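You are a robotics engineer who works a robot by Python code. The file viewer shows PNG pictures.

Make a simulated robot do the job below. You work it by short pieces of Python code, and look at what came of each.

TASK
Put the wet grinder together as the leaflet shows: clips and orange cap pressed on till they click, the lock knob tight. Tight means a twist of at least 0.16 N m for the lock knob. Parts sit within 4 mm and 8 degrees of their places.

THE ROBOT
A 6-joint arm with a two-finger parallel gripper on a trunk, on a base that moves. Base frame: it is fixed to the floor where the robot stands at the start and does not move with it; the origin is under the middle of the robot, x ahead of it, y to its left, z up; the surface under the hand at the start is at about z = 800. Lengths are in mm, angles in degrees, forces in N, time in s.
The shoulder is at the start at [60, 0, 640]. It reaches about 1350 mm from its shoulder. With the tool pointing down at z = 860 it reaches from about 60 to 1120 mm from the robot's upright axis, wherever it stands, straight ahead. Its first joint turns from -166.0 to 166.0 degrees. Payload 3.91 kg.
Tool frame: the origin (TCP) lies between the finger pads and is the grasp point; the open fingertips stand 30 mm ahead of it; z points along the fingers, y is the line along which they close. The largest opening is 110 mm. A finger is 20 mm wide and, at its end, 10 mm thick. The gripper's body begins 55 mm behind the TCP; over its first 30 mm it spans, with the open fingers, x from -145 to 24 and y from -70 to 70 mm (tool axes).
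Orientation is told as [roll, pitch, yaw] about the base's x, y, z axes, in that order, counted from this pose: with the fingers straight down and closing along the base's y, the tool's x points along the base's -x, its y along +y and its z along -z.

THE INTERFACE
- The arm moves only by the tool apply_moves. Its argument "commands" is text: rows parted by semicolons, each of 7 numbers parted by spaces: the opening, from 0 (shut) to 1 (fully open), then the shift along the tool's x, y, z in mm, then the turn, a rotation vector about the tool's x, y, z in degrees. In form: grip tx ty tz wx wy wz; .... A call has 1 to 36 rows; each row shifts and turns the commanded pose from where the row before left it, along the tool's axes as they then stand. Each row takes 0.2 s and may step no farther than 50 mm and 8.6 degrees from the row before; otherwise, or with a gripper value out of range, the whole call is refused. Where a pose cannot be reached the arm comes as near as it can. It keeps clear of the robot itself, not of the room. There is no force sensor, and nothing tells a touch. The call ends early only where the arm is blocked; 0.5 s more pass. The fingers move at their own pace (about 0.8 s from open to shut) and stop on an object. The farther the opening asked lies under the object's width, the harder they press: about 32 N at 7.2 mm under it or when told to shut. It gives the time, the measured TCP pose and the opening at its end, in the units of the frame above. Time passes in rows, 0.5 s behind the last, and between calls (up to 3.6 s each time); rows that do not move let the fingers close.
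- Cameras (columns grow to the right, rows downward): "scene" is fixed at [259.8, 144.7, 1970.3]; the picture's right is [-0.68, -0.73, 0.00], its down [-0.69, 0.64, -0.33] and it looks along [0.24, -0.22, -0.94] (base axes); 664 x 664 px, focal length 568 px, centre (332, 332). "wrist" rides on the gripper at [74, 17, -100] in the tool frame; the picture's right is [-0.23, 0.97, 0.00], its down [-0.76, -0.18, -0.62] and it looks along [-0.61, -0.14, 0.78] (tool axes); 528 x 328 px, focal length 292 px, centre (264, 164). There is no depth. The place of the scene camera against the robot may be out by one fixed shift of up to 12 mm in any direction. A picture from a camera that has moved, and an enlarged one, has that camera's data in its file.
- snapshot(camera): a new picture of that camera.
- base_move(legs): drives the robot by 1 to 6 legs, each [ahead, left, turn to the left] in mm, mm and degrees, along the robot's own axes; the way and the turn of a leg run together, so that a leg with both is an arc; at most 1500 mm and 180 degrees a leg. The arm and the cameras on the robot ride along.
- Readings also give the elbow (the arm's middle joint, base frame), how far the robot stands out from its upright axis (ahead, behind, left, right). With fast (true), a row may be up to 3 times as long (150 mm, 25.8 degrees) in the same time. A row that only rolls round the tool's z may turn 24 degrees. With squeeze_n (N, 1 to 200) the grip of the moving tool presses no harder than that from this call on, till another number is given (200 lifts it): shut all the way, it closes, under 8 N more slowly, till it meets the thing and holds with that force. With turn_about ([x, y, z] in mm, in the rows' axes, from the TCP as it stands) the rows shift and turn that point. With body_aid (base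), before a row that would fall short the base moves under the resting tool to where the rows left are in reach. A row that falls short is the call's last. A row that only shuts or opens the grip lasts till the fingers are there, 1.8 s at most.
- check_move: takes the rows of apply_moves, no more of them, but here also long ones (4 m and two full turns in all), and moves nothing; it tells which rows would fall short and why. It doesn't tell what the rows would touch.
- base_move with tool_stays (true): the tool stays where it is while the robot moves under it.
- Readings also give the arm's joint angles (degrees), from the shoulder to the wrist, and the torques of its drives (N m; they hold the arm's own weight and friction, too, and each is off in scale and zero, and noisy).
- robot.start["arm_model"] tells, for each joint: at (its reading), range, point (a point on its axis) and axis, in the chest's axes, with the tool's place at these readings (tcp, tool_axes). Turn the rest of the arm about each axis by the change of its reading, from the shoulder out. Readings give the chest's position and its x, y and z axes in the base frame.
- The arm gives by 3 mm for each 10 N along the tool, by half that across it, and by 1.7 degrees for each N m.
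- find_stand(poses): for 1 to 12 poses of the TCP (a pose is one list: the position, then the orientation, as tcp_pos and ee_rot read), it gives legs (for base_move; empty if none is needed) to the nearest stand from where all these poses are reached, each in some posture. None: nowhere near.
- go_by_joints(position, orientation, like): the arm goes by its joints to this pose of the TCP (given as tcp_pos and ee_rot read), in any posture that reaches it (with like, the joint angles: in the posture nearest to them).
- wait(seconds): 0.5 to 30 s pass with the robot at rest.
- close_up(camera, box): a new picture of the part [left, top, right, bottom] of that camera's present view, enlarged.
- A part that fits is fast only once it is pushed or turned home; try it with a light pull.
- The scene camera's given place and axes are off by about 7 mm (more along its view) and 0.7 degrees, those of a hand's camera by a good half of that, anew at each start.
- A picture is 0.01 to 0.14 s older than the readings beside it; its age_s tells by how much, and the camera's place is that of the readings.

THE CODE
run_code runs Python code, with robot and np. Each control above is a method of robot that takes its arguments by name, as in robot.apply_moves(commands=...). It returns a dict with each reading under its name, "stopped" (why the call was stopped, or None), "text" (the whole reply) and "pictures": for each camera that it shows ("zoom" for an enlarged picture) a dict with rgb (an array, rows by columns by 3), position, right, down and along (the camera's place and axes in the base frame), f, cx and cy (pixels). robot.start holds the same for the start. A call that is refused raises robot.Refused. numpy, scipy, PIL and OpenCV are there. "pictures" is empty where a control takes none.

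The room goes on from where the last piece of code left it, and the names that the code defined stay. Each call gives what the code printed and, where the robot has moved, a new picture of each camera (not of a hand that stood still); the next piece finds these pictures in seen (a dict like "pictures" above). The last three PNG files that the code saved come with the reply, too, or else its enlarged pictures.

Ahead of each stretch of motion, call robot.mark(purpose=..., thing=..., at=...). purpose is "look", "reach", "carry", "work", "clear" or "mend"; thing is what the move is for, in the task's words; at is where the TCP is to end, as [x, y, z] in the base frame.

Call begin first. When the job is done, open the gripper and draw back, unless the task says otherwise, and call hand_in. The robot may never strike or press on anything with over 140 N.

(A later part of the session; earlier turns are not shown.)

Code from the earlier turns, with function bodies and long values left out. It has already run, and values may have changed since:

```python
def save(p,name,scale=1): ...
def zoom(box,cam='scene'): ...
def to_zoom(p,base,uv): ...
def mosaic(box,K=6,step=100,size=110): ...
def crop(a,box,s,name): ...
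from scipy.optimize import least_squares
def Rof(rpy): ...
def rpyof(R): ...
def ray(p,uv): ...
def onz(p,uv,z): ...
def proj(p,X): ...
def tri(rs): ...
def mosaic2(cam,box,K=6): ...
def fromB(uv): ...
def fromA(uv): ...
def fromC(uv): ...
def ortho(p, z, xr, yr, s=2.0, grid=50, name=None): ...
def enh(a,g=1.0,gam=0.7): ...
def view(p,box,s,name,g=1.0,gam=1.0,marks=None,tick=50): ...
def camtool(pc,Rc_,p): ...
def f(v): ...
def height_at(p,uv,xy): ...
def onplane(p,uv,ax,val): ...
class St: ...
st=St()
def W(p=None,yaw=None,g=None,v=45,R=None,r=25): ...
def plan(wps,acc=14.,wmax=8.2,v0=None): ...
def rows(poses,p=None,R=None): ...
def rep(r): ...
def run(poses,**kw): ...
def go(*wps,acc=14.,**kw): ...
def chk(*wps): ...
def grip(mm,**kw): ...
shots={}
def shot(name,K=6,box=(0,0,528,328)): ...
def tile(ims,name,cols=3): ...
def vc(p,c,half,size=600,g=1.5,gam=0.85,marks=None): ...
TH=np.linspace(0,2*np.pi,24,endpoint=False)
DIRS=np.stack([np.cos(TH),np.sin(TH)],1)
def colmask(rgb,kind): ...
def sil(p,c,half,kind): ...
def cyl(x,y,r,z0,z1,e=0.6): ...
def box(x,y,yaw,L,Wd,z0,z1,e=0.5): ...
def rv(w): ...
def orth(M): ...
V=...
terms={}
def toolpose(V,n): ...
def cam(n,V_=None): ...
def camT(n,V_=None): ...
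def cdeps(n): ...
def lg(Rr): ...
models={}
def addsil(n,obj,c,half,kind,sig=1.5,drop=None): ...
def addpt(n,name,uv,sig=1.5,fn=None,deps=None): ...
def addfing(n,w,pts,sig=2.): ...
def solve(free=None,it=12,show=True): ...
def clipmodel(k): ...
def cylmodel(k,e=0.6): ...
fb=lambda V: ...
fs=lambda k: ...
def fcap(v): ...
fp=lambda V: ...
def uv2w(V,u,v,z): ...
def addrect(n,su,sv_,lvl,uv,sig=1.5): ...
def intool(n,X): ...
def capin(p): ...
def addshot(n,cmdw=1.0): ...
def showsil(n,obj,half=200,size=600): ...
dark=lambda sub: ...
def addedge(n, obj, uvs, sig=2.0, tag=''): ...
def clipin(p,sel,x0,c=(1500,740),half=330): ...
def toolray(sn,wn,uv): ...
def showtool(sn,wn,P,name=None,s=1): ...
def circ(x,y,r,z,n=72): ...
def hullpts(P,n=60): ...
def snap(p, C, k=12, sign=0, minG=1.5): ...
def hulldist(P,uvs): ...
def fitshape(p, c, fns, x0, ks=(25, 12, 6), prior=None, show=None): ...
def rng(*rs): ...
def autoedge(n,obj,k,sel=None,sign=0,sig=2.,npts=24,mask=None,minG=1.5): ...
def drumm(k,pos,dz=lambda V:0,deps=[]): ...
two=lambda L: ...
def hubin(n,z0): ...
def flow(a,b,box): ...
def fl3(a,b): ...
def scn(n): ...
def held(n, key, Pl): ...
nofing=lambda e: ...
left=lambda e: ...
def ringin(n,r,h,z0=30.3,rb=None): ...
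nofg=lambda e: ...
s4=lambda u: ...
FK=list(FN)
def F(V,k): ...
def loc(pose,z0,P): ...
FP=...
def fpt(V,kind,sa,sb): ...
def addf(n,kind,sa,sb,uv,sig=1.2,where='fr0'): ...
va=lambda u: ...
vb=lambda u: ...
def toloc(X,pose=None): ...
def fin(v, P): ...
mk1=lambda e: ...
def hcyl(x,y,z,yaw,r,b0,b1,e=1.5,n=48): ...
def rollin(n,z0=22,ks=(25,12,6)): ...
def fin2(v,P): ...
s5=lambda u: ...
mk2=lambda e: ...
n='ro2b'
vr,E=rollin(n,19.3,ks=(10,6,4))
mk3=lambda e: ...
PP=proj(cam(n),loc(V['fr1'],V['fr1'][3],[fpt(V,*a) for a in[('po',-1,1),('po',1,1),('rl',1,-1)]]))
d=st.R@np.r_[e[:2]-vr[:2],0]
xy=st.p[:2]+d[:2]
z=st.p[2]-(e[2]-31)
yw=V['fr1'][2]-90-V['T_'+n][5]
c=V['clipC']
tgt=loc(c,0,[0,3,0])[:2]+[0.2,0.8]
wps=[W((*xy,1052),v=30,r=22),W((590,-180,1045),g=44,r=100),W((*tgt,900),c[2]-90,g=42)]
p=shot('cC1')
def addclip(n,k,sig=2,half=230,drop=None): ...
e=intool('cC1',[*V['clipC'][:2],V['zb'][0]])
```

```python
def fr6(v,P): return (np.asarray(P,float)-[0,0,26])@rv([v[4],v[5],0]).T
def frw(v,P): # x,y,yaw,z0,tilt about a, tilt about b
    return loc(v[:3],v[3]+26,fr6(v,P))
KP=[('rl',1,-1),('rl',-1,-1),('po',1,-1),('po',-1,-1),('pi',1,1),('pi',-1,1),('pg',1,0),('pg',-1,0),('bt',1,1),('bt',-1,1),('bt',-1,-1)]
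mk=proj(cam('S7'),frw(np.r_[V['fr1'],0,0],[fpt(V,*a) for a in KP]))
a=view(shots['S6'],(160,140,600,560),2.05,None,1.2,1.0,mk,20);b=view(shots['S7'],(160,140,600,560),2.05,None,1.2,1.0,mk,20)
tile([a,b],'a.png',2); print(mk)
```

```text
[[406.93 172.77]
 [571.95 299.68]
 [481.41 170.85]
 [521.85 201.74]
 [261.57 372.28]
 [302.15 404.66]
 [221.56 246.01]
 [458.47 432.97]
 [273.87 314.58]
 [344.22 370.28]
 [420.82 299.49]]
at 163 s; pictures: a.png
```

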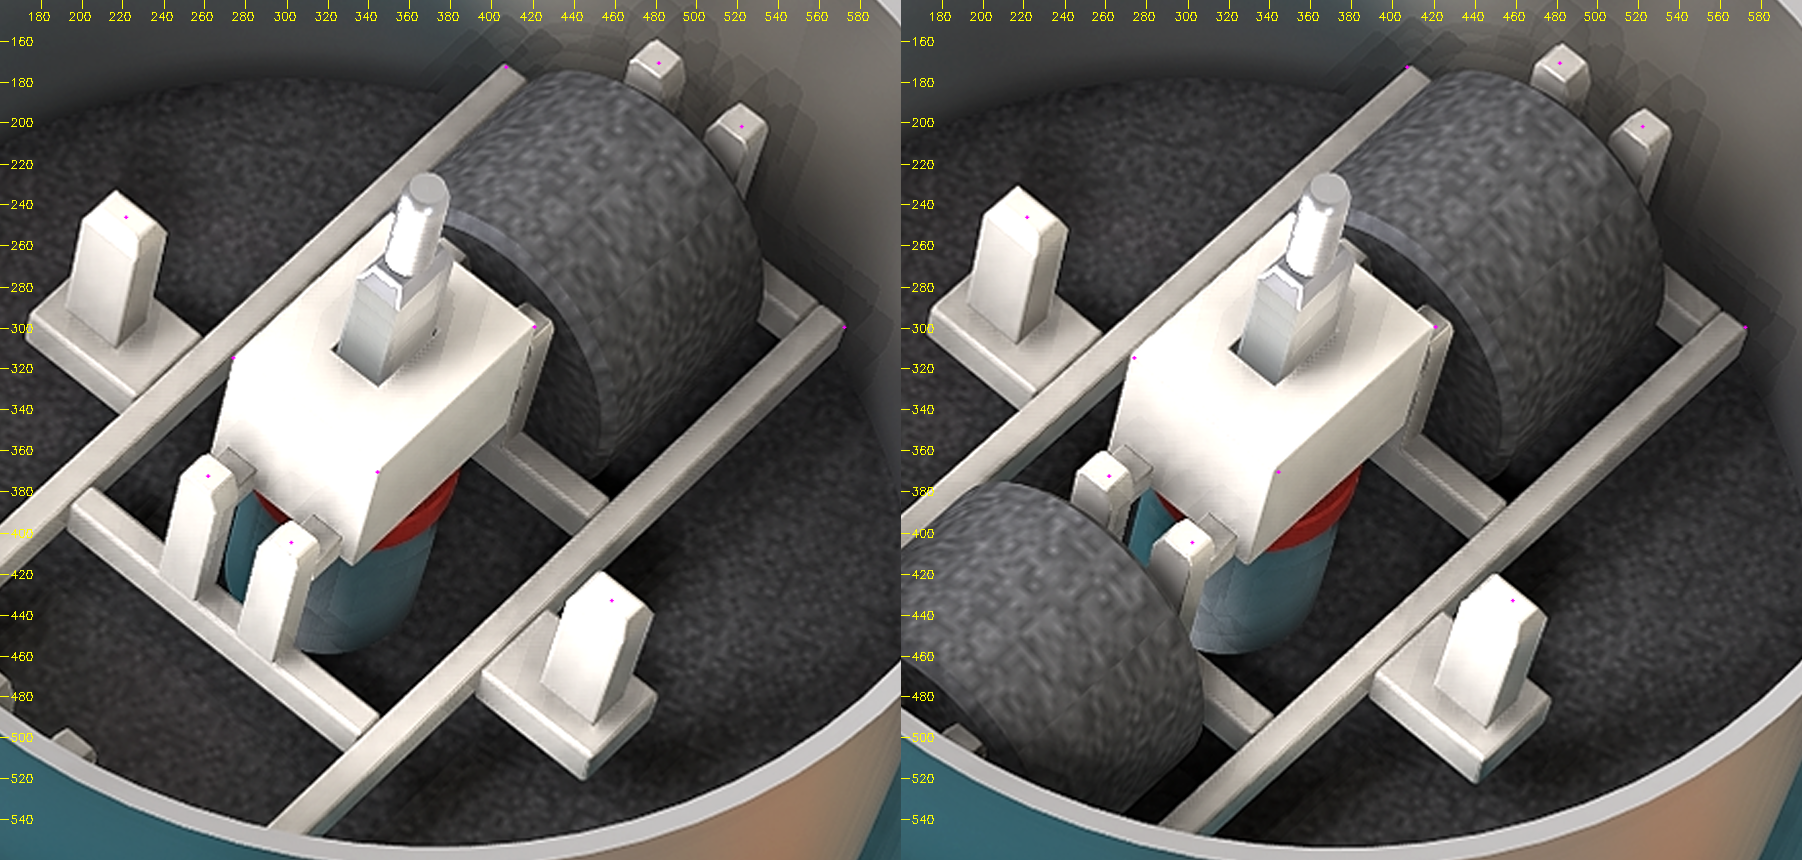

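```python
def clipin2(n,x0,ks=(25,12,6,3),sel=rng((215,325),(50,130))):
    cd=V['clipdim']
    def top(v): return fin2(v,box(0,0,0,cd[0],cd[1],-9.5,0,0.5))
    sv,ok,cc=sil(shots[n],proj(camT(n),[x0[0],0,x0[2]+5]),330,'blue')
    full=lambda v:fin2(v,box(0,0,0,cd[0],cd[1],-cd[2],0,0.5))
    s=sel(np.degrees(TH)+0.01)
    r=least_squares(lambda v:np.r_[((proj(camT(n),full(v))@DIRS.T).max(0)-sv)[s]/1.5,(v[3:]-np.array(x0[3:]))/[0.5,2,1.5],v[1]/0.5,(v[2]-x0[2])/3],x0,loss='soft_l1')
    print('clip top centre in tool',r.x,'res',np.abs(r.fun).max().round(1)); return r.x,proj(camT(n),full(r.x))
d=st.R@np.array([e[0]+3,e[1],0]); xy=st.p[:2]+d[:2]; z=st.p[2]-(e[2]-V['clipdim'][2]-22)
yw=V['clipC'][2]-90-V['T_cC1'][5]
go(W((*xy,z+18),yw,v=16),W((*xy,z),v=7))
grip(0,squeeze_n=22)
p=shot('cC2',box=(150,40,370,220)); vc0,mk=clipin2('cC2',[-3,0,22,0,0,0])
a=view(p,(300,200,1020,800),1.1,None,1.2,0.9,mk,0)
tg=loc([631.7,-471.2,1.5],0,[0,-86+3,0])[:2]-[0,2]
robot.mark(purpose='carry',thing='clip',at=[*tg,1006])
wps=[W((*xy,915),v=25,r=40),W((590,-210,1085),r=90),W((*tg,1085),1.5-90,r=20),W((*tg,1042),v=25)]
chk(*wps); go(*wps,acc=12)
p=shot('cC3'); save(p,'a.png',0.5); addshot('cC3',0.3)
vc1,mk=clipin2('cC3',list(vc0))
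tile([a,view(p,(1200,440,1920,1040),1.1,None,1.2,0.9,mk,0)],'b.png',2)
```

```text
t 165.0 tcp [534.9, 74.8, 851.9] [-0.2, -0.2, -86.5] w 42.8 | cmd [535.15  75.22 853.37] [  0.     0.   -86.48] | d [-0.25 -0.42 -1.47] | stopped None
   q [-9.1, -8.5, 0.0, 121.8, -0.2, 66.8, 95.6] tq [0.55, -16.2, 1.24, -16.54, -0.26, -0.2, -0.32]
t 166.1 tcp [534.9, 74.8, 851.9] [0.0, 0.1, -86.3] w 34.1 | cmd [535.15  75.22 853.37] [  0.     0.   -86.48] | d [-0.25 -0.42 -1.47] | stopped None
   q [-8.9, -8.6, 0.0, 121.9, 0.1, 66.5, 95.3] tq [0.53, -15.85, 1.26, -17.69, -0.2, -0.25, -0.24]
cam in tool [  73.06   16.64 -101.37] in cmd [  72.52   16.13 -100.03]
clip top centre in tool [ 0.89  0.17 20.57 -0.14 -0.44 -0.45] res 1.3
22 rows; every row is in reach
t 172.0 tcp [635.2, -556.3, 1040.5] [-0.1, -0.2, -88.2] w 34.1 | cmd [ 633.87 -556.17 1042.  ] [  0.    0.  -88.5] | d [ 1.33 -0.13 -1.5 ] | stopped None
   q [43.9, 20.4, 0.0, 66.9, -0.2, 92.4, 44.3] tq [0.9, -45.49, 1.32, -17.87, -0.12, -0.17, -0.31]
cam in tool [  75.9    18.43 -102.6 ] in cmd [  76.19   19.53 -100.8 ]
clip top centre in tool [ 1.47  0.28 19.82 -0.33 -0.65 -0.46] res 1.2
at 172 s; pictures: scene, wrist, a.png, b.png
```

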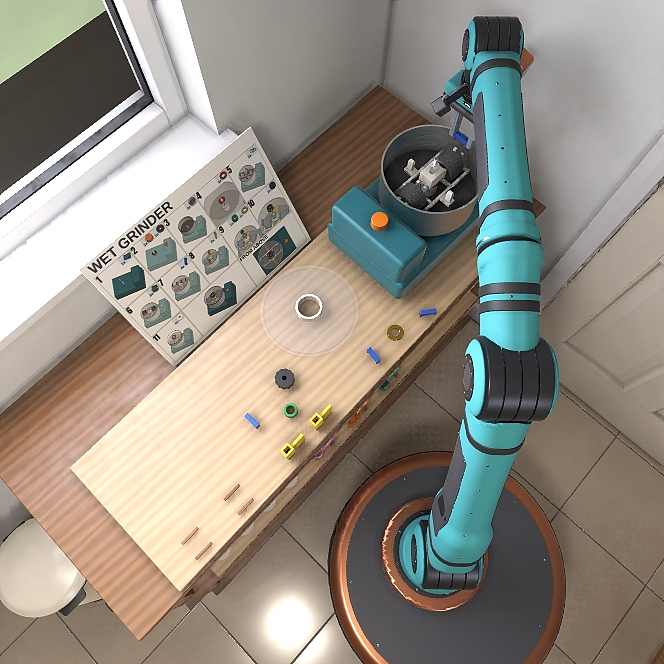

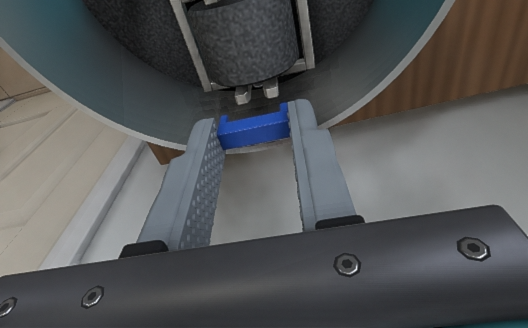

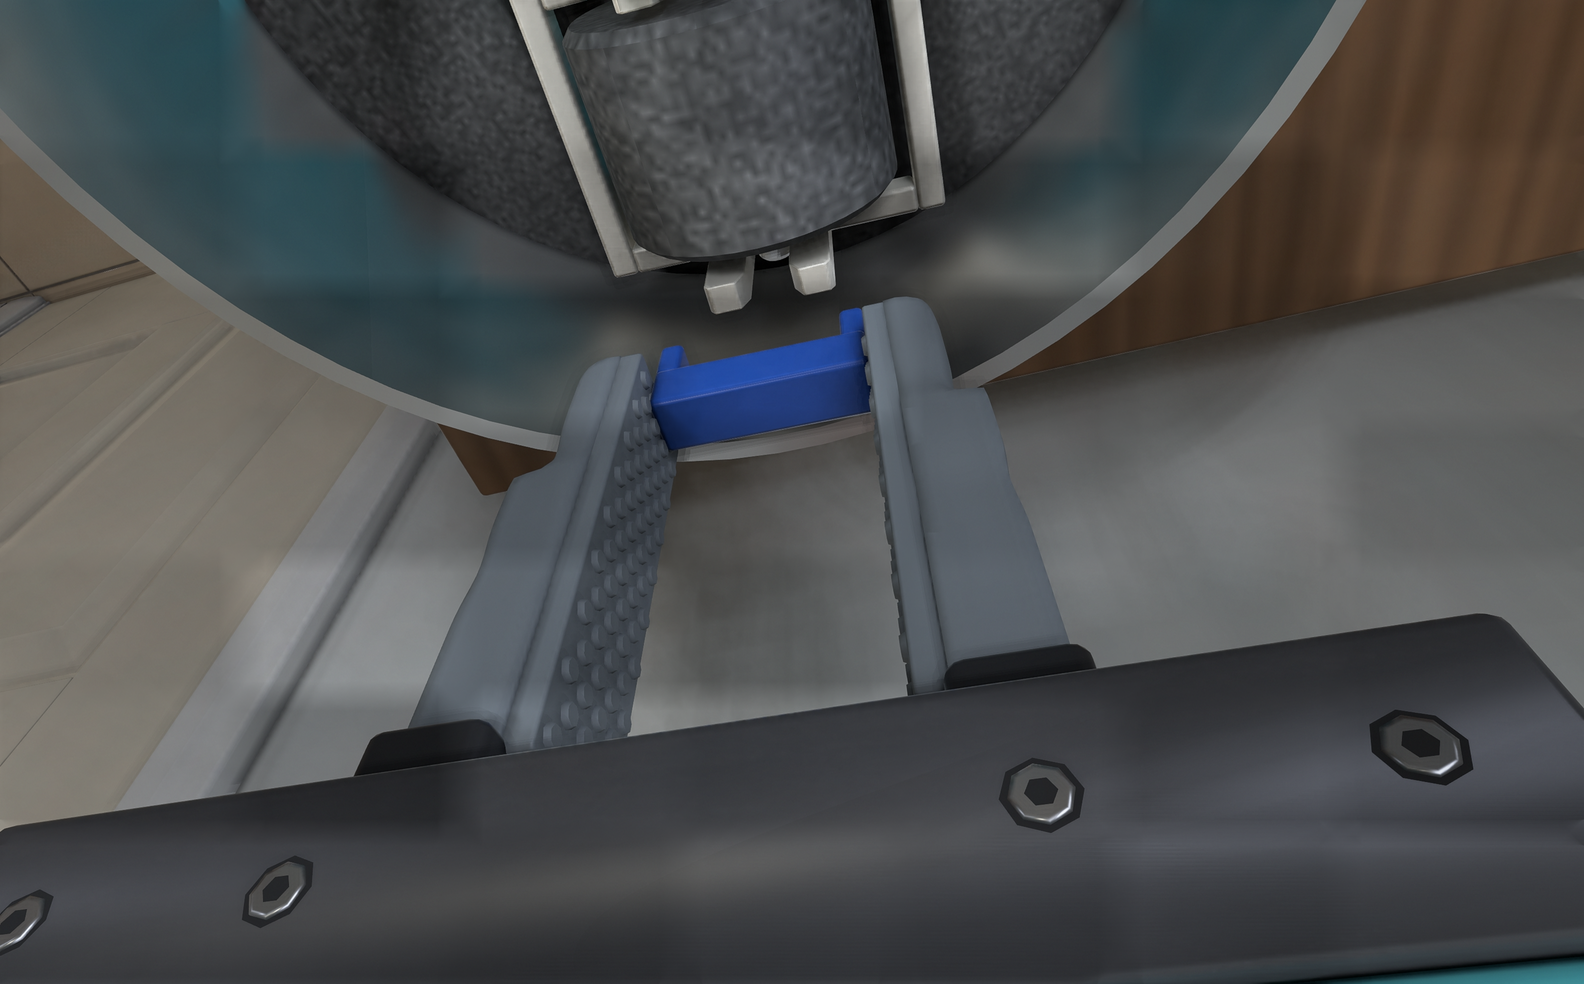

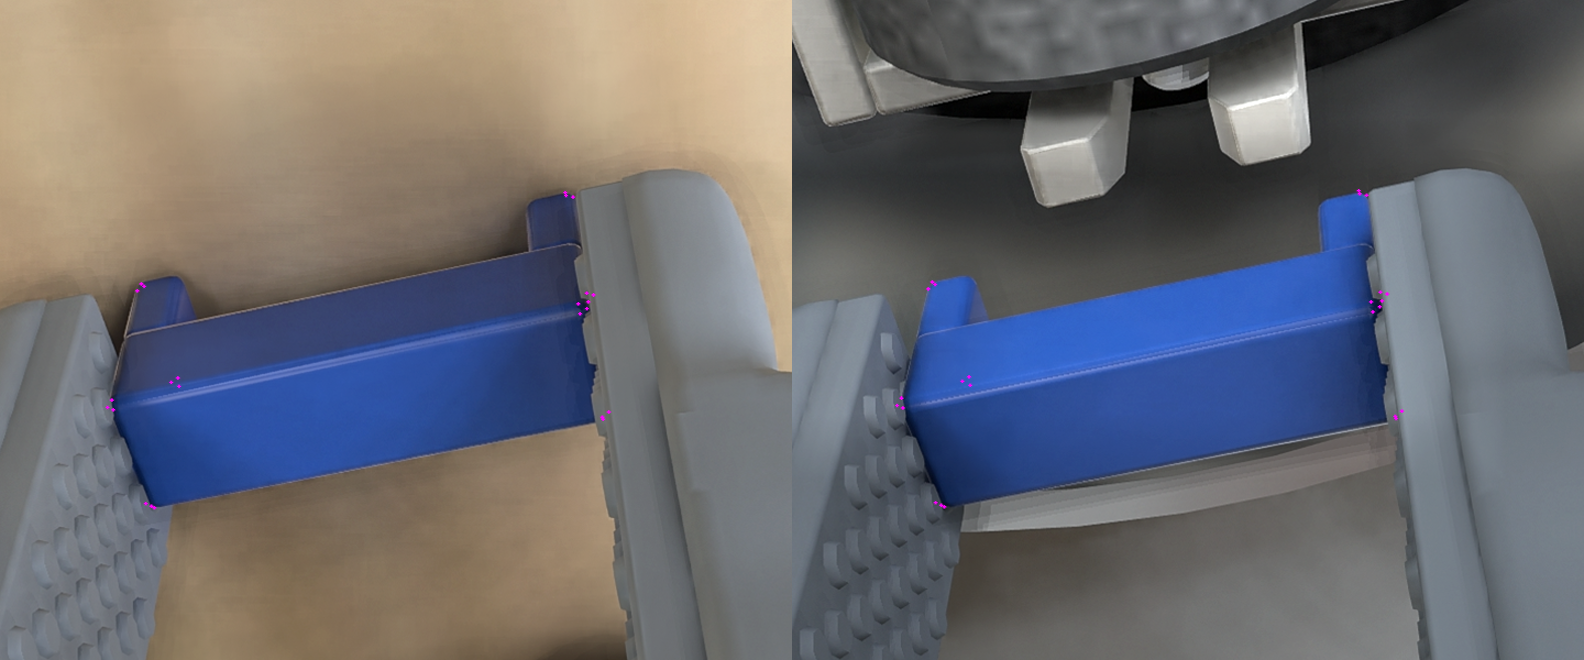

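```python
n='cC3'
vB=lambda u:(np.array(u,float)-[792,0])/1.1+[1200,440]
# stop treating the frame as fixed between visits: each visit gets its own pose
def newframe(key,init=None):
    V[key]=(V['fr1'] if init is None else V[init]).copy()
    terms[key+'p']=((lambda key:lambda V:np.r_[(V[key][:2]-V['shaft'][:2])/0.4,(V[key][3]+F(V,'zu')-V['shaft'][3])/0.5])(key),[key,'shaft','fdim'])
newframe('fr2')
addf(n,'po',-1,-1,vB((1066,173)),1.5,'fr2');addf(n,'po',1,-1,vB((1265,131)),1.5,'fr2');addf(n,'rl',-1,-1,(1230,556),2.5,'fr2');addf(n,'rl',1,-1,(1890,408),2.5,'fr2')
solve(free=['T_'+n,'fr2'])
mk2=lambda e:(e[:,0]<1100)|(e[:,0]>2000)
autoedge(n,'dsro',14,None,0,3,mask=mk2);autoedge(n,'dsri',14,None,1,3,mask=mk2)
solve(free=['T_'+n,'fr2'])
e=intool(n,loc(V['fr2'],V['fr2'][3],[0,-86,F(V,'zp')]));print('posts in tool',e)
V['roA']=np.array([-58.,951.5]); models['roA']=(lambda V:hcyl(*loc(V['fr2'],0,[0,V['roA'][0],0])[:2],V['roA'][1],V['fr2'][2],29,-21,21,2),['roA','fr2'])
addedge(n,'roA',two([(565,45),(628,218),(660,250),(720,261),(800,243),(860,212),(897,160),(885,90)]),3)
solve(free=['roA'])
ct=camT(n)
for uv in[(990,390),(950,388),(942,330),(925,303),(1010,480),(1068,640)]: print(uv,[onplane(ct,2*np.array(uv),0,x) for x in(7,10)])
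view(shots[n],(1100,0,2100,700),1.2,'a.png',1.3,0.9,np.r_[hullpts(proj(cam(n),models['roA'][0](V))),proj(cam(n),loc(V['fr2'],V['fr2'][3],[fpt(V,*a) for a in[('po',-1,-1),('po',1,-1),('rl',1,-1),('rl',-1,-1)]]))],50);
```

```text
T_cC3 [ 1.12  0.16 -0.29 -0.2   0.1   0.19] +- [0.42 0.37 0.5  0.11 0.11 0.11]
fr2 [ 631.87 -471.52    1.77  936.55] +- [0.35 0.34 0.25 0.44]
large: {}
T_cC3 [ 1.44  0.5  -0.   -0.15  0.09  0.17] +- [0.26 0.29 0.26 0.11 0.1  0.11]
fr2 [ 632.01 -471.29    1.86  936.5 ] +- [0.3  0.24 0.23 0.4 ]
large: {}
posts in tool [-1.38 -0.44 68.04]
roA [-57.15 947.25] +- [0.28 0.64]
large: {'edge_roA_cC3': 1.6}
(990, 390) [array([ 7.  , 32.89,  4.09]), array([10.  , 32.36, -0.51])]
(950, 388) [array([ 7.  , 27.98,  6.41]), array([10.  , 27.67,  1.7 ])]
(942, 330) [array([ 7.  , 29.04, 22.45]), array([10.  , 28.68, 17.  ])]
(925, 303) [array([ 7.  , 27.64, 32.06]), array([10.  , 27.35, 26.16])]
(1010, 480) [array([  7.  ,  31.81, -15.06]), array([ 10.  ,  31.33, -18.77])]
(1068, 640) [array([  7. ,  32.4, -39.5]), array([ 10.  ,  31.89, -42.06])]
at 172 s; pictures: a.png
```

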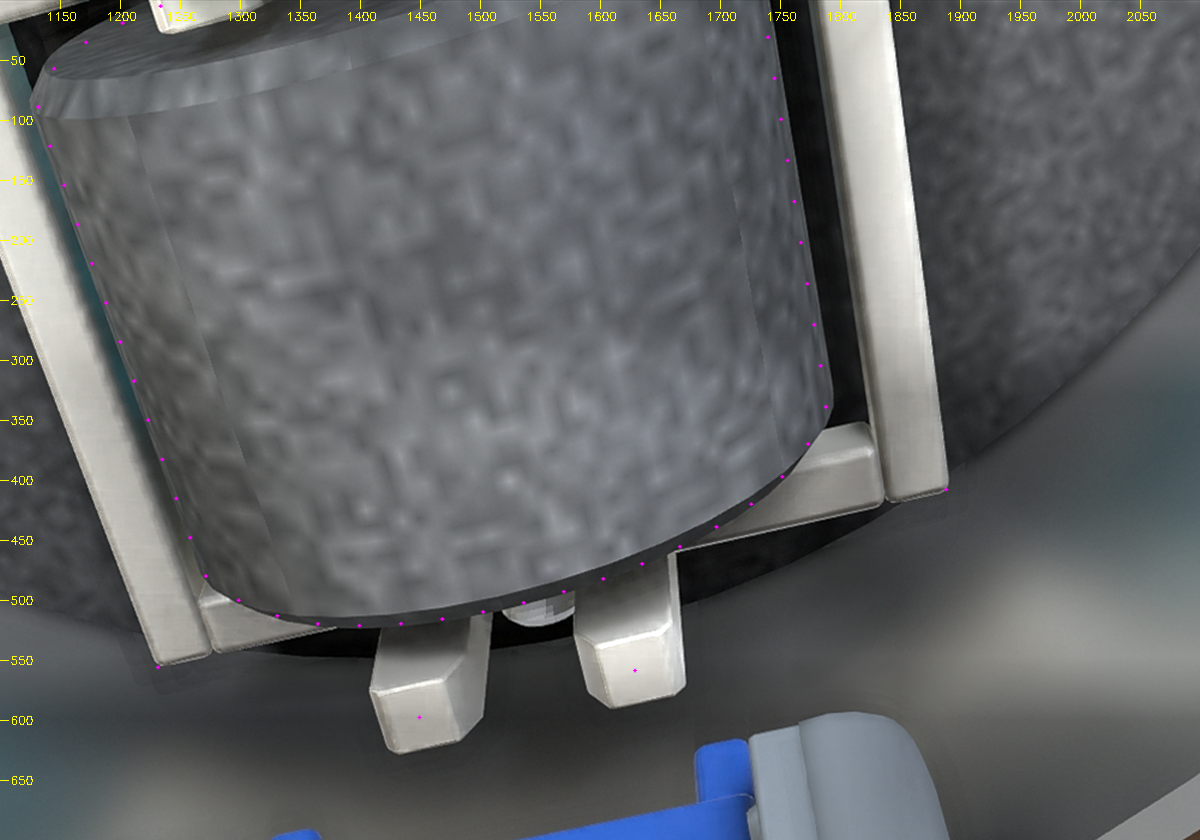

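```python
addedge(n,'roA',np.array([(30,97),(100,340),(160,490),(205,585),(270,617),(360,626),(470,617),(600,587),(720,530),(800,462),(833,400),(810,230),(775,40)])/1.2+[1100,0],3)
solve(free=['roA'])
autoedge(n,'roA',6,rng((330,200)),0,2)
solve(free=['roA'])
e1,a1,ok1=snap(shots['S7'],hullpts(proj(cam('S7'),models['roA'][0](V))),6)
tile([showsil(n,'roA',400,800),showsil('S7','roA',120,800)],'a.png',2)
```

```text
roA [-56.17 950.46] +- [0.23 0.51]
large: {'edge_roA_cC3': 1.3}
roA [-56.51 949.33] +- [0.23 0.45]
large: {}
crop origin (1071, -203) scale 1.0
crop origin (314, 159) scale 3.3333333333333335
at 172 s; pictures: a.png
```

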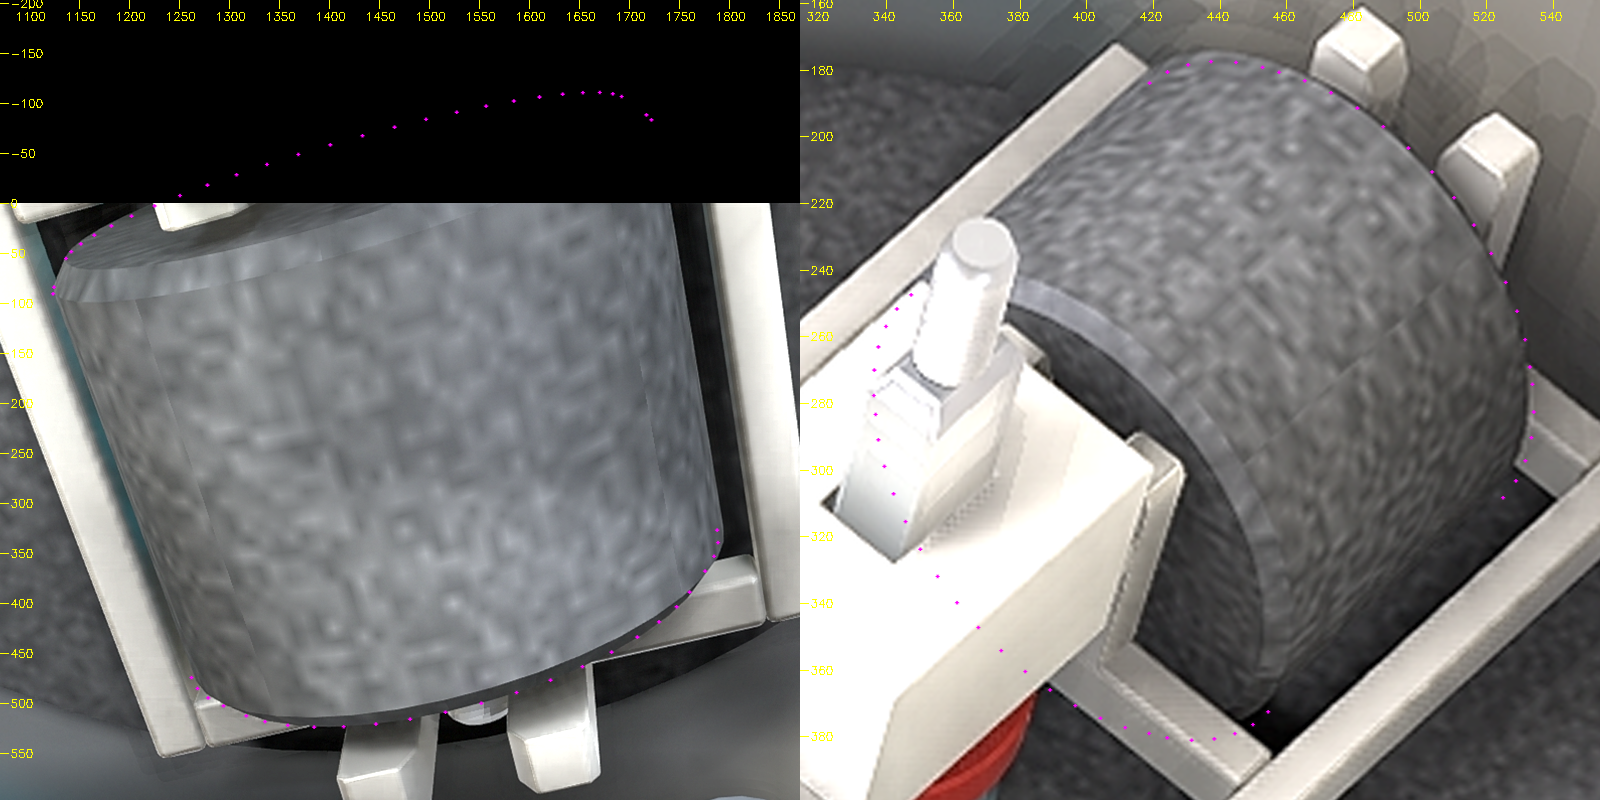

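```python
vcl=np.array([0.3,0.1,21.6])
d=st.R@np.r_[e[:2]-vcl[:2],0]; xy=st.p[:2]+d[:2]; z=st.p[2]-(e[2]-vcl[2]-18-3)
yw=V['fr2'][2]-90-V['T_'+n][5]-0.3
go(W((*xy,z+10),yw,v=10),W((*xy,z),v=5))
n='cC4';p=shot(n); addshot(n,0.3); solve(free=['T_'+n])
autoedge(n,'dsro',20,None,0,3,mask=lambda e:((e[:,0]<800)|(e[:,0]>2200))&(e[:,1]<1240));autoedge(n,'dsri',20,None,1,3,mask=lambda e:((e[:,0]<800)|(e[:,0]>2200))&(e[:,1]<1240))
solve(free=['T_'+n])
def postmk(n,key,b): 
    return proj(cam(n),loc(V[key],V[key][3],[(sa*a,b+sb*3,F(V,'zp')) for sa in(-1,1) for a in(6.5,12.1) for sb in(-1,1)]))
view(p,(1150,380,1950,1000),1.8,'a.png',1.3,0.9,postmk(n,'fr2',-86),50);
print(intool(n,loc(V['fr2'],V['fr2'][3],[0,-86,F(V,'zp')])))
```

```text
t 173.3 tcp [634.4, -557.1, 1015.3] [-0.1, -0.2, -88.2] w 34.1 | cmd [ 633.38 -557.86 1016.56] [  0.     0.   -88.61] | d [ 1.02  0.76 -1.26] | stopped None
   q [44.1, 20.1, 0.0, 70.1, -0.2, 89.5, 44.2] tq [0.34, -45.16, 1.43, -17.76, -0.27, -0.36, -0.29]
cam in tool [  74.11   17.97 -100.99] in cmd [ 75.33  18.66 -99.44]
T_cC4 [ 0.8   0.3  -0.81 -0.17  0.09  0.27] +- [0.53 0.52 0.57 0.12 0.12 0.12]
large: {}
T_cC4 [ 1.05  0.64 -0.89 -0.14  0.08  0.25] +- [0.26 0.37 0.28 0.11 0.11 0.11]
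large: {}
[ 0.08  0.43 41.7 ]
at 173 s; pictures: scene, wrist, a.png
```

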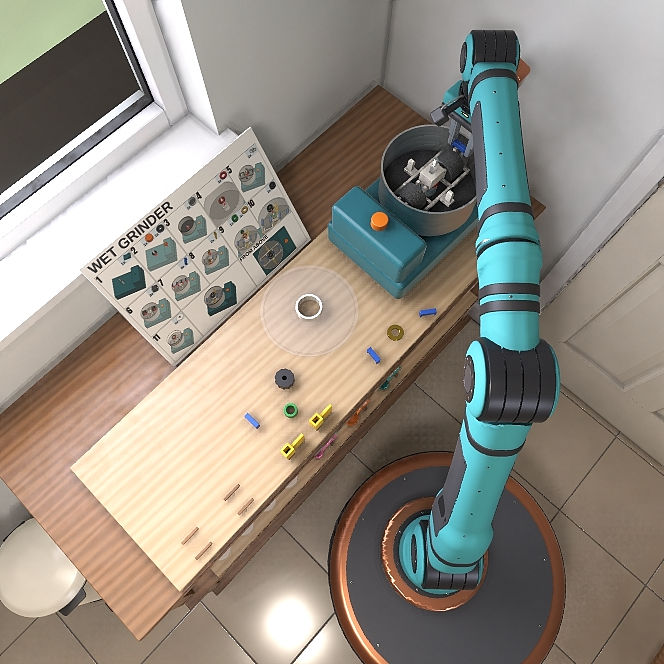

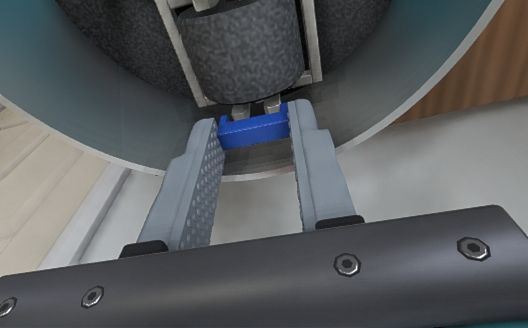

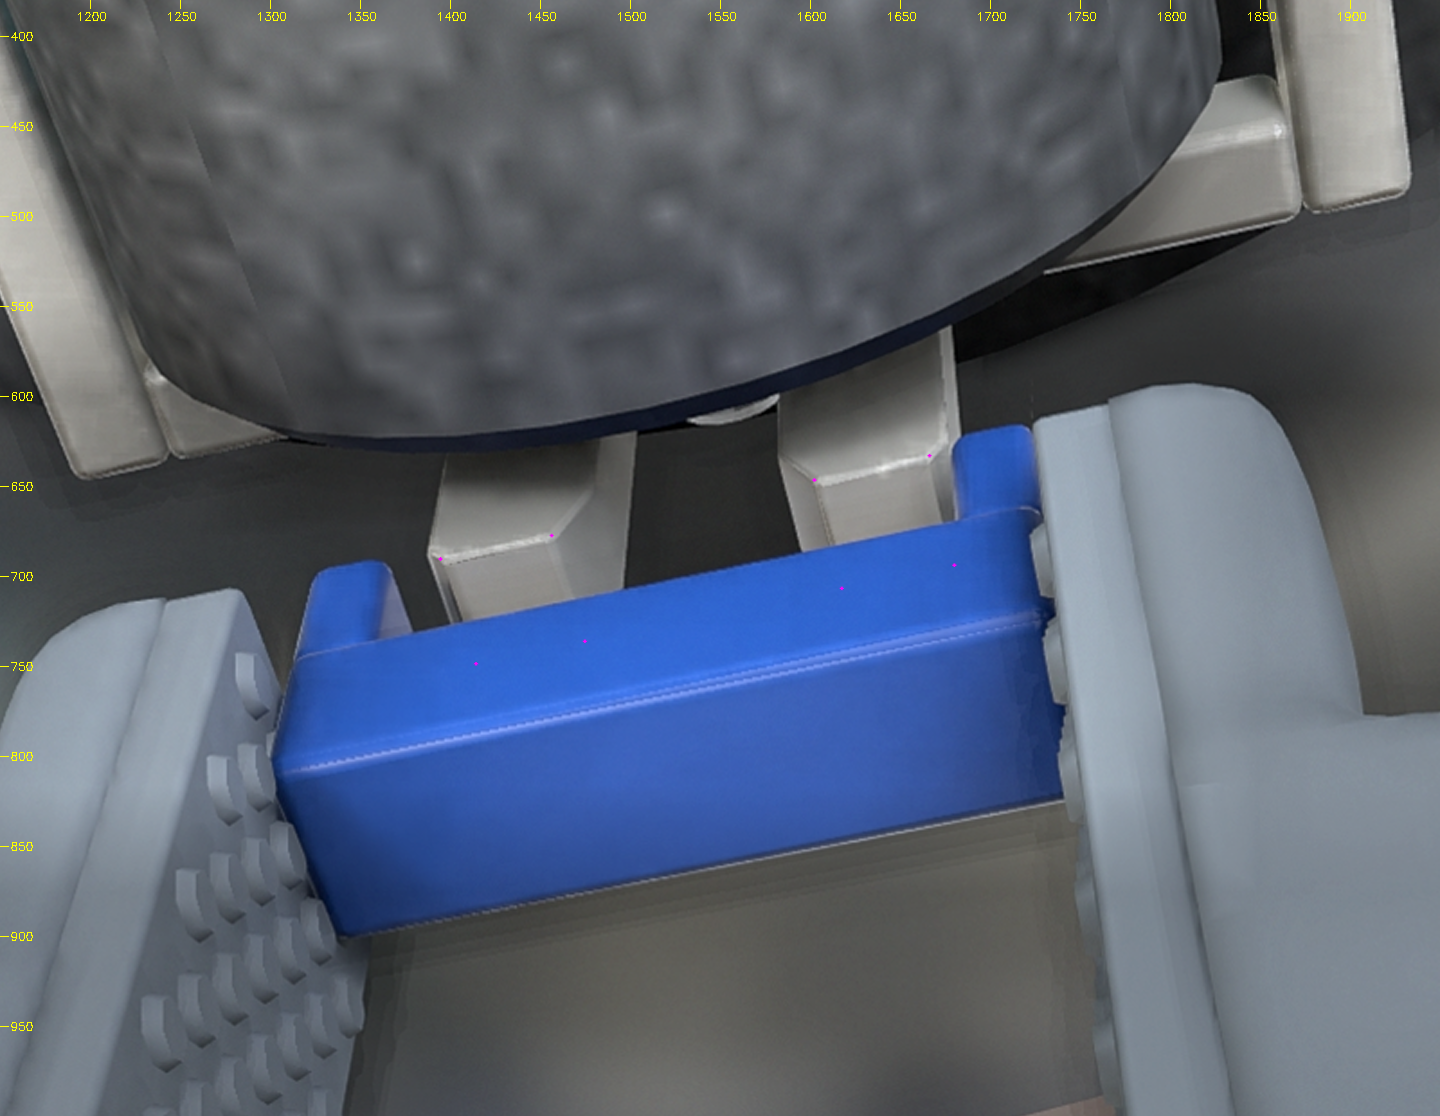

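```python
d=st.R@np.array([-0.3,0.35,0]); xy=st.p[:2]+d[:2]; zseat=st.p[2]-10.6
robot.mark(purpose='work',thing='clip',at=[*xy,1005])
go(W((*xy,zseat-1),v=3.5),squeeze_n=200)
n='cC5';p=shot(n)
view(p,(1050,350,2050,1050),1.3,'a.png',1.3,0.9,None,50);
```

```text
t 174.5 tcp [634.6, -557.3, 1005.2] [-0.2, -0.2, -88.2] w 33.8 | cmd [ 633.74 -558.15 1004.96] [  0.     0.   -88.61] | d [0.86 0.85 0.24] | stopped None
   q [44.1, 20.1, 0.0, 71.2, -0.2, 88.5, 44.2] tq [1.03, -44.01, 1.49, -17.37, 0.01, -0.42, -0.39]
cam in tool [ 73.71  18.19 -99.92] in cmd [ 75.02  18.89 -99.84]
at 175 s; pictures: scene, wrist, a.png
```

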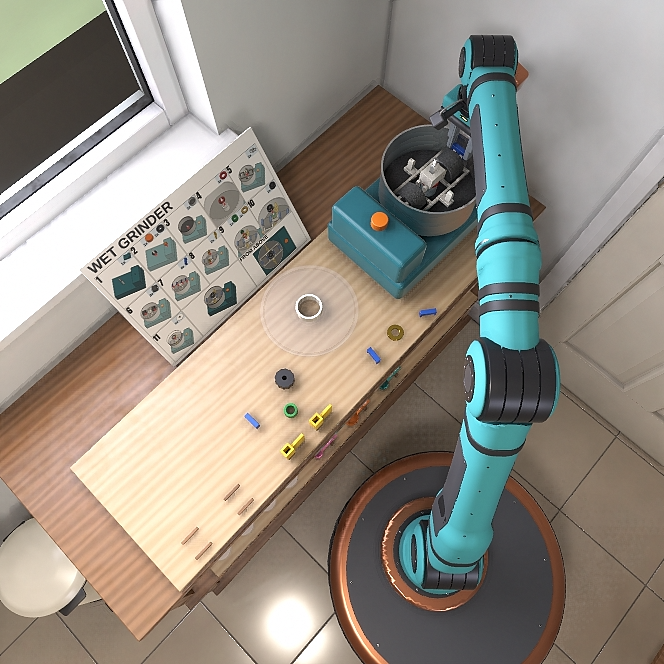

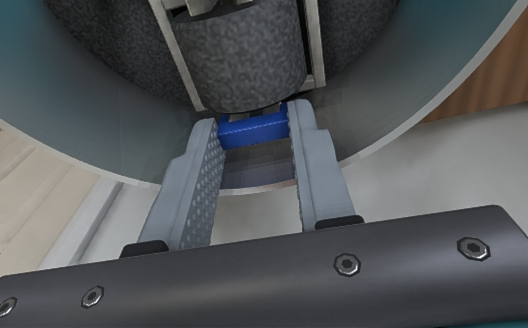

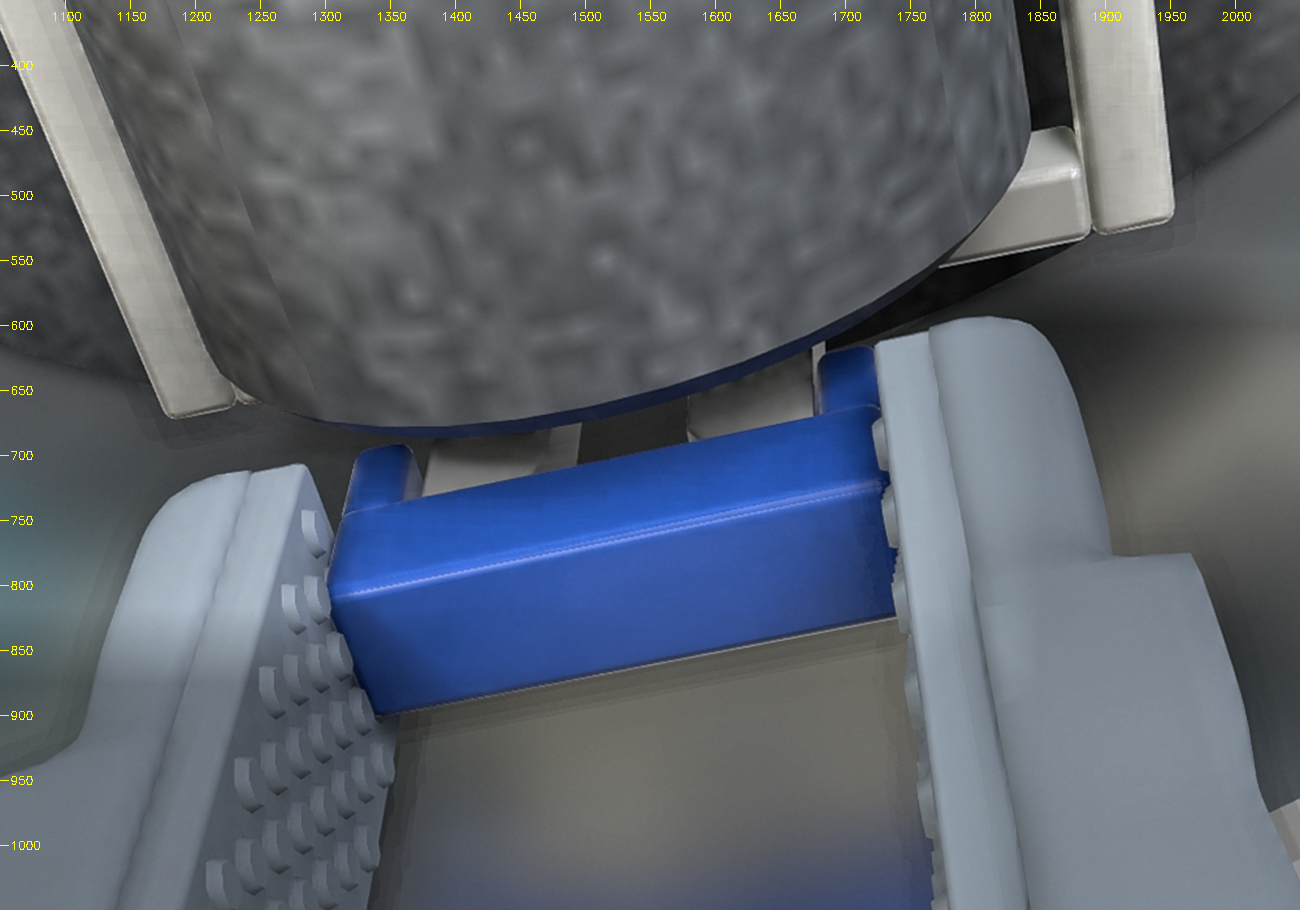

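```python
import inspect
print(st.p, rpyof(st.R), st.g, xy, zseat)
print(list(shots.keys()))
print(list(V.keys()))
```

```text
[ 633.74 -558.15 1004.96] [  0.     0.   -88.61] 0.0 [ 633.74 -558.15] 1005.9580873388887
['w0', 'cap1', 'S0', 'cap2', 'pin1', 'pin2', 'pin3', 'pin4', 'br1', 'br2', 'br3', 'ca1', 'ca2', 'S1', 'SH1', 'SH2', 'SH3', 'bk1', 'bk2', 'bk3', 'dr1', 'S2', 'dr2', 'dr3', 'dr4', 'dr5', 'dr6', 'dr7', 'dr8', 'dr9', 'Sd9', 'dr10', 'Sd10', 'dr11', 'dr12', 'Sd12', 'dr13', 'Sd13', 'dr14', 'dr15', 'dr15c', 'S3', 'dr16', 'dr16c', 'dr17', 'dr17c', 'dr18', 'S4', 'rd1', 'rd2', 'rd3', 'rd3f', 'rd4', 'rd5', 'fr1', 'fr2', 'fr3', 'fr4', 'ro1a', 'S5', 'ro1b', 'ro1c', 'ro1d', 'ro2a', 'S6', 'ro2g', 'ro2b', 'ro2d', 'cC1', 'S7', 'cC2', 'cC3', 'cC4', 'cC5']
['mount', 'scene', 'off', 'zb', 'fing', 'T_w0', 'T_cap1', 'clipdim', 'clipA', 'clipB', 'cap', 'brass', 'bc', 'shaft', 'pin', 'T_cap2', 'T_pin1', 'ztow', 'rect', 'T_br1', 'T_ca2', 'T_br3', 'brass2', 'black', 'T_bk1', 'T_bk2', 'rsh', 'T_bk3', 'T_dr1', 'drum0', 'drum', 'T_dr3', 'drum1', 'T_dr15', 'dh', 'T_dr16', 'T_dr17', 'T_dr18', 'dseat', 'red', 'green', 'clipC', 'clipD', 'T_rd1', 'T_rd3f', 'T_rd4', 'fdim', 'fr0', 'clipA2', 'T_fr1', 'T_fr3', 'T_fr4', 'rdim', 'ro1', 'ro2', 'T_ro1a', 'fr1', 'T_ro1b', 'T_ro2a', 'T_ro2b', 'T_cC1', 'T_cC3', 'fr2', 'roA', 'T_cC4']
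at 175 s; pictures: none, as the robot has not moved
```

```python
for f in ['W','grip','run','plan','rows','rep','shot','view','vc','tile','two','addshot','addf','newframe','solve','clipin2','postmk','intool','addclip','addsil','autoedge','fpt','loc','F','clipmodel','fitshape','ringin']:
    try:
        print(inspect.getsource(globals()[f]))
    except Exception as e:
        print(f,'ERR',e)
two(['cC4','cC5'])
```

```text
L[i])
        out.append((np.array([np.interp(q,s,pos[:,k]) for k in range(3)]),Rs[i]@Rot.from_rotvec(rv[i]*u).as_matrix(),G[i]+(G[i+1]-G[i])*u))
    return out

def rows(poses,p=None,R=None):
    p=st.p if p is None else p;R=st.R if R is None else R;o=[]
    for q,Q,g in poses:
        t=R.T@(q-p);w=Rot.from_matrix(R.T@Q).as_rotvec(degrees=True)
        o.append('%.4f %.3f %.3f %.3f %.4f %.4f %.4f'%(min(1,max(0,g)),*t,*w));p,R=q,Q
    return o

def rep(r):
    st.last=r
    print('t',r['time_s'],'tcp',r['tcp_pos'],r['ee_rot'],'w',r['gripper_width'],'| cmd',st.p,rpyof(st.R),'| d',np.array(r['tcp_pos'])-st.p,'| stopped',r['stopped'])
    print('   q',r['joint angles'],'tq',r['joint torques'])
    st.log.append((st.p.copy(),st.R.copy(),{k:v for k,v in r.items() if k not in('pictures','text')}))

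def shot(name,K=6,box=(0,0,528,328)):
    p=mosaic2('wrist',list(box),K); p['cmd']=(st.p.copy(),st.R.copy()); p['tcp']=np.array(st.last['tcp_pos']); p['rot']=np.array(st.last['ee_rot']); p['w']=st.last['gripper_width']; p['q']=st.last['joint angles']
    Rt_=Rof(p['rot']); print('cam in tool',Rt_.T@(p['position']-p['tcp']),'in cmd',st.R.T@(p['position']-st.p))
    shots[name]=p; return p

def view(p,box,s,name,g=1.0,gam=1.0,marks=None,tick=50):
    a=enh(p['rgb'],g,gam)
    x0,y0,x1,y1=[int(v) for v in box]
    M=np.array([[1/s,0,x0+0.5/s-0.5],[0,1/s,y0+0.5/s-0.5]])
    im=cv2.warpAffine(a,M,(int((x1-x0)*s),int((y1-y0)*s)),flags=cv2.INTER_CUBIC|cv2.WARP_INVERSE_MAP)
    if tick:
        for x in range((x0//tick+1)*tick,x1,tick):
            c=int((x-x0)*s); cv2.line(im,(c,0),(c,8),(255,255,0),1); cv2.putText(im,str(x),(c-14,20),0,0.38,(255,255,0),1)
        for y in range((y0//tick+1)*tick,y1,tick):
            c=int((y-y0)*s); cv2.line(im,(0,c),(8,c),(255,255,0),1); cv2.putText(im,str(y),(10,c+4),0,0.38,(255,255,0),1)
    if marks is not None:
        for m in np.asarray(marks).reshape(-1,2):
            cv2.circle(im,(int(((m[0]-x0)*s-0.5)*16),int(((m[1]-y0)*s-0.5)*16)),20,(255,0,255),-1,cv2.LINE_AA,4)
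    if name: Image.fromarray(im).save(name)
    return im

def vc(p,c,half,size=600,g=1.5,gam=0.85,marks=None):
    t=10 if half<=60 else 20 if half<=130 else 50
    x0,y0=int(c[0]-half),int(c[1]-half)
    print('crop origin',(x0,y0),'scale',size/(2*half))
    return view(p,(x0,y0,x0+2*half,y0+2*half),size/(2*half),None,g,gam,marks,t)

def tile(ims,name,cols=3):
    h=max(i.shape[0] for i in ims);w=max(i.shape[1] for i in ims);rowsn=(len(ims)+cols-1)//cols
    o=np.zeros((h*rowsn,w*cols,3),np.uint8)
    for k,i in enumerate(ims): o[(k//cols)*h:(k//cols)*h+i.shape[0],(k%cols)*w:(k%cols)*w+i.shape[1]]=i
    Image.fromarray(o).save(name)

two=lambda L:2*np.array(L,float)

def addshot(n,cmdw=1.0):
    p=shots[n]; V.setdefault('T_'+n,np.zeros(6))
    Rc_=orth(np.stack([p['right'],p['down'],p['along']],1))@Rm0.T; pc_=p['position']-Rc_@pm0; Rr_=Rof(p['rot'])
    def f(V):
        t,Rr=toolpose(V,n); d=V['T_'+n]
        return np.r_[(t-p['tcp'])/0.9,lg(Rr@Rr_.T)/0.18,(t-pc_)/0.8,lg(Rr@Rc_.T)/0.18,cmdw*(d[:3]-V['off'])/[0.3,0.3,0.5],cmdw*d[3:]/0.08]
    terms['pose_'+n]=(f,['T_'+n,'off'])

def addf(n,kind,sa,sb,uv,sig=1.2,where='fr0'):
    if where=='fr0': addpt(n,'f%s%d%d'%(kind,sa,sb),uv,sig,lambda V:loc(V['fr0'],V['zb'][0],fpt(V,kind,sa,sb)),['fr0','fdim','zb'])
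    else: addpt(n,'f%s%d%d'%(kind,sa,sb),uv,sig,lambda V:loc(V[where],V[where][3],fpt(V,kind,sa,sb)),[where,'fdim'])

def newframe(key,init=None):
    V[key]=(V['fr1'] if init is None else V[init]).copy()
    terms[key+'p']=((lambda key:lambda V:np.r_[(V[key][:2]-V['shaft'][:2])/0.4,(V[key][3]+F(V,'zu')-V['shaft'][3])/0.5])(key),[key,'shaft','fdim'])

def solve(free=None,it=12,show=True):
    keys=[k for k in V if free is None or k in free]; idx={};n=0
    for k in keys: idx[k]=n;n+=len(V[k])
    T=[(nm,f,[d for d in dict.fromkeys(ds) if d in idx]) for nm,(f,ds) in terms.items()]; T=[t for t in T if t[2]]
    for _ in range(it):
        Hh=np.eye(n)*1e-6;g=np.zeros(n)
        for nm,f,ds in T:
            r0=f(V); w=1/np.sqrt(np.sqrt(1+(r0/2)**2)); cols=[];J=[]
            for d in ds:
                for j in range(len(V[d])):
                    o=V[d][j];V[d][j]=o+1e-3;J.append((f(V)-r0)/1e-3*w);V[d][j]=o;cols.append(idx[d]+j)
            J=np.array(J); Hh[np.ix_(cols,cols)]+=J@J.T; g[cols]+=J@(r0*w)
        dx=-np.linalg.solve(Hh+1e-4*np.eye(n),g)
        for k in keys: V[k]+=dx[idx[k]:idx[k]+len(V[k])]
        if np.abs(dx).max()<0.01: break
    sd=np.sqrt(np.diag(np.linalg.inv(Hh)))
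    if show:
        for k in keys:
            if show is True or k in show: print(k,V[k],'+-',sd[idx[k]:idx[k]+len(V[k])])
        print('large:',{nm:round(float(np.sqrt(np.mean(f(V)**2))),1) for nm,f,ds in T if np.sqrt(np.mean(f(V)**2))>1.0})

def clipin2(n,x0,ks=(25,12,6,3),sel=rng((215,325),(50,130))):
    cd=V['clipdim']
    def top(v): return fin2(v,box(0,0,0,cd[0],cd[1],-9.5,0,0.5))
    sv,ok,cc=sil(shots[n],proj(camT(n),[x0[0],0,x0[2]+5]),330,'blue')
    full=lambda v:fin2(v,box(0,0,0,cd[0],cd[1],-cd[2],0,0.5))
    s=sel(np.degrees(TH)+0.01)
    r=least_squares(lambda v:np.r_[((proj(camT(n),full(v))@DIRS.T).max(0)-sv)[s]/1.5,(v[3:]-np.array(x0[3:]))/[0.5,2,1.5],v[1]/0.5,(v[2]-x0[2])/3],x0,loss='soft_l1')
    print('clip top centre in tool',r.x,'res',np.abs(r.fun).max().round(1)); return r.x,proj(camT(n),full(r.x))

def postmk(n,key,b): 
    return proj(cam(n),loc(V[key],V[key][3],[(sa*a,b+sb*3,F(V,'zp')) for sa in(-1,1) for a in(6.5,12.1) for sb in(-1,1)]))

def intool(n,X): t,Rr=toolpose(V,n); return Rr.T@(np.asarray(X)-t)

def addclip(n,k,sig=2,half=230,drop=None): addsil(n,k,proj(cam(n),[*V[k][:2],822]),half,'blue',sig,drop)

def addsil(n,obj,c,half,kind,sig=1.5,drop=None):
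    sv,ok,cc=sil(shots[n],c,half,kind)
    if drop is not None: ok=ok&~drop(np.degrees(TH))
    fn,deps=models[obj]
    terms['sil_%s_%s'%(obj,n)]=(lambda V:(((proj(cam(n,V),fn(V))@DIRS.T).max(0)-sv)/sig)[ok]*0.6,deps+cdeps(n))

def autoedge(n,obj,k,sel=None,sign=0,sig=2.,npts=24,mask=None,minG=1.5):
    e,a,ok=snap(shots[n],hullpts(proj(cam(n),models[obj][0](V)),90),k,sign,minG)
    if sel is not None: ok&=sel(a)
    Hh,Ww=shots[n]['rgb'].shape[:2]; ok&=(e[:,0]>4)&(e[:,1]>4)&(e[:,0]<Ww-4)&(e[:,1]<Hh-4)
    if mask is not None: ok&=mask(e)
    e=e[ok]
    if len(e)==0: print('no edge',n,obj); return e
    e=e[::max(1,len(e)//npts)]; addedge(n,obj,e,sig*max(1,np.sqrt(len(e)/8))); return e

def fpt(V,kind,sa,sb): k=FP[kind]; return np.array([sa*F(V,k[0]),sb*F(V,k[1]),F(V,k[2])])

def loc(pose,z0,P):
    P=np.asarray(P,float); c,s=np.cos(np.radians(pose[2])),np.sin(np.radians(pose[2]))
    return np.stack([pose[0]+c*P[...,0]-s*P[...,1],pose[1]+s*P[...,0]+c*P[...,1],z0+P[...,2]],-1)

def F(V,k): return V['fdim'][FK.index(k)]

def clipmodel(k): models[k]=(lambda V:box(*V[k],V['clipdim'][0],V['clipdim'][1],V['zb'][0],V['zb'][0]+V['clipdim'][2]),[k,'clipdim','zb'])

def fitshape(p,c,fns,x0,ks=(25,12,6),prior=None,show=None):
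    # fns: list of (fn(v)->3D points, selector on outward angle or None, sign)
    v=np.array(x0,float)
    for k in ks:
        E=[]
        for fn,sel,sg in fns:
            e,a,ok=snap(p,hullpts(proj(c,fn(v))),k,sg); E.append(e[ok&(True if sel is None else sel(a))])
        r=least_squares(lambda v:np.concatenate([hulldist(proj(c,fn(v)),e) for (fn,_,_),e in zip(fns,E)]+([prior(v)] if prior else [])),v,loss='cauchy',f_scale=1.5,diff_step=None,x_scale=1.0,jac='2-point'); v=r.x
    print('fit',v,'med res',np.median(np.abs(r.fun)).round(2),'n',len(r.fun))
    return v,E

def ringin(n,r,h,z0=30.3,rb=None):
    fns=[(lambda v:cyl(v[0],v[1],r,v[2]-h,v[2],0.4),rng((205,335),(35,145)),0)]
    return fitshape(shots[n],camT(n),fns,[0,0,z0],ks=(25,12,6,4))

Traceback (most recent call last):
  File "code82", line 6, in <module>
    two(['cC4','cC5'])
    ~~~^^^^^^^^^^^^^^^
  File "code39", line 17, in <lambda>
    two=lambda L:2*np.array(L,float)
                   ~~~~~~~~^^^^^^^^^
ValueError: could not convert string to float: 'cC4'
at 175 s; pictures: none, as the robot has not moved
```

```python
print(shots['cC5']['rgb'].shape, shots['cC4']['rgb'].shape)
view(shots['cC4'],(0,0,3168,1968),0.4,'a.png',1.3,0.85,tick=200)
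view(shots['cC5'],(0,0,3168,1968),0.4,'b.png',1.3,0.85,tick=200)
print(FK,V['fdim'],FP)
```

```text
(1968, 3168, 3) (1968, 3168, 3)
['a0', 'b0', 'zr', 'hb', 'zt', 'zu', 'ha', 'hh', 'pa', 'bi', 'bo', 'zp', 'ga', 'zg', 'hA'] [38.67 88.75  6.97 19.75 53.58 25.92  5.13  7.56  9.24 29.96 85.98 37.46 54.06 35.61 15.8 ] {'bt': ('hA', 'hb', 'zt'), 'bu': ('hA', 'hb', 'zu'), 'ho': ('ha', 'hh', 'zt'), 'rl': ('a0', 'b0', 'zr'), 'pi': ('pa', 'bi', 'zp'), 'po': ('pa', 'bo', 'zp'), 'pg': ('ga', 'hb', 'zg')}
at 175 s; pictures: a.png, b.png
```

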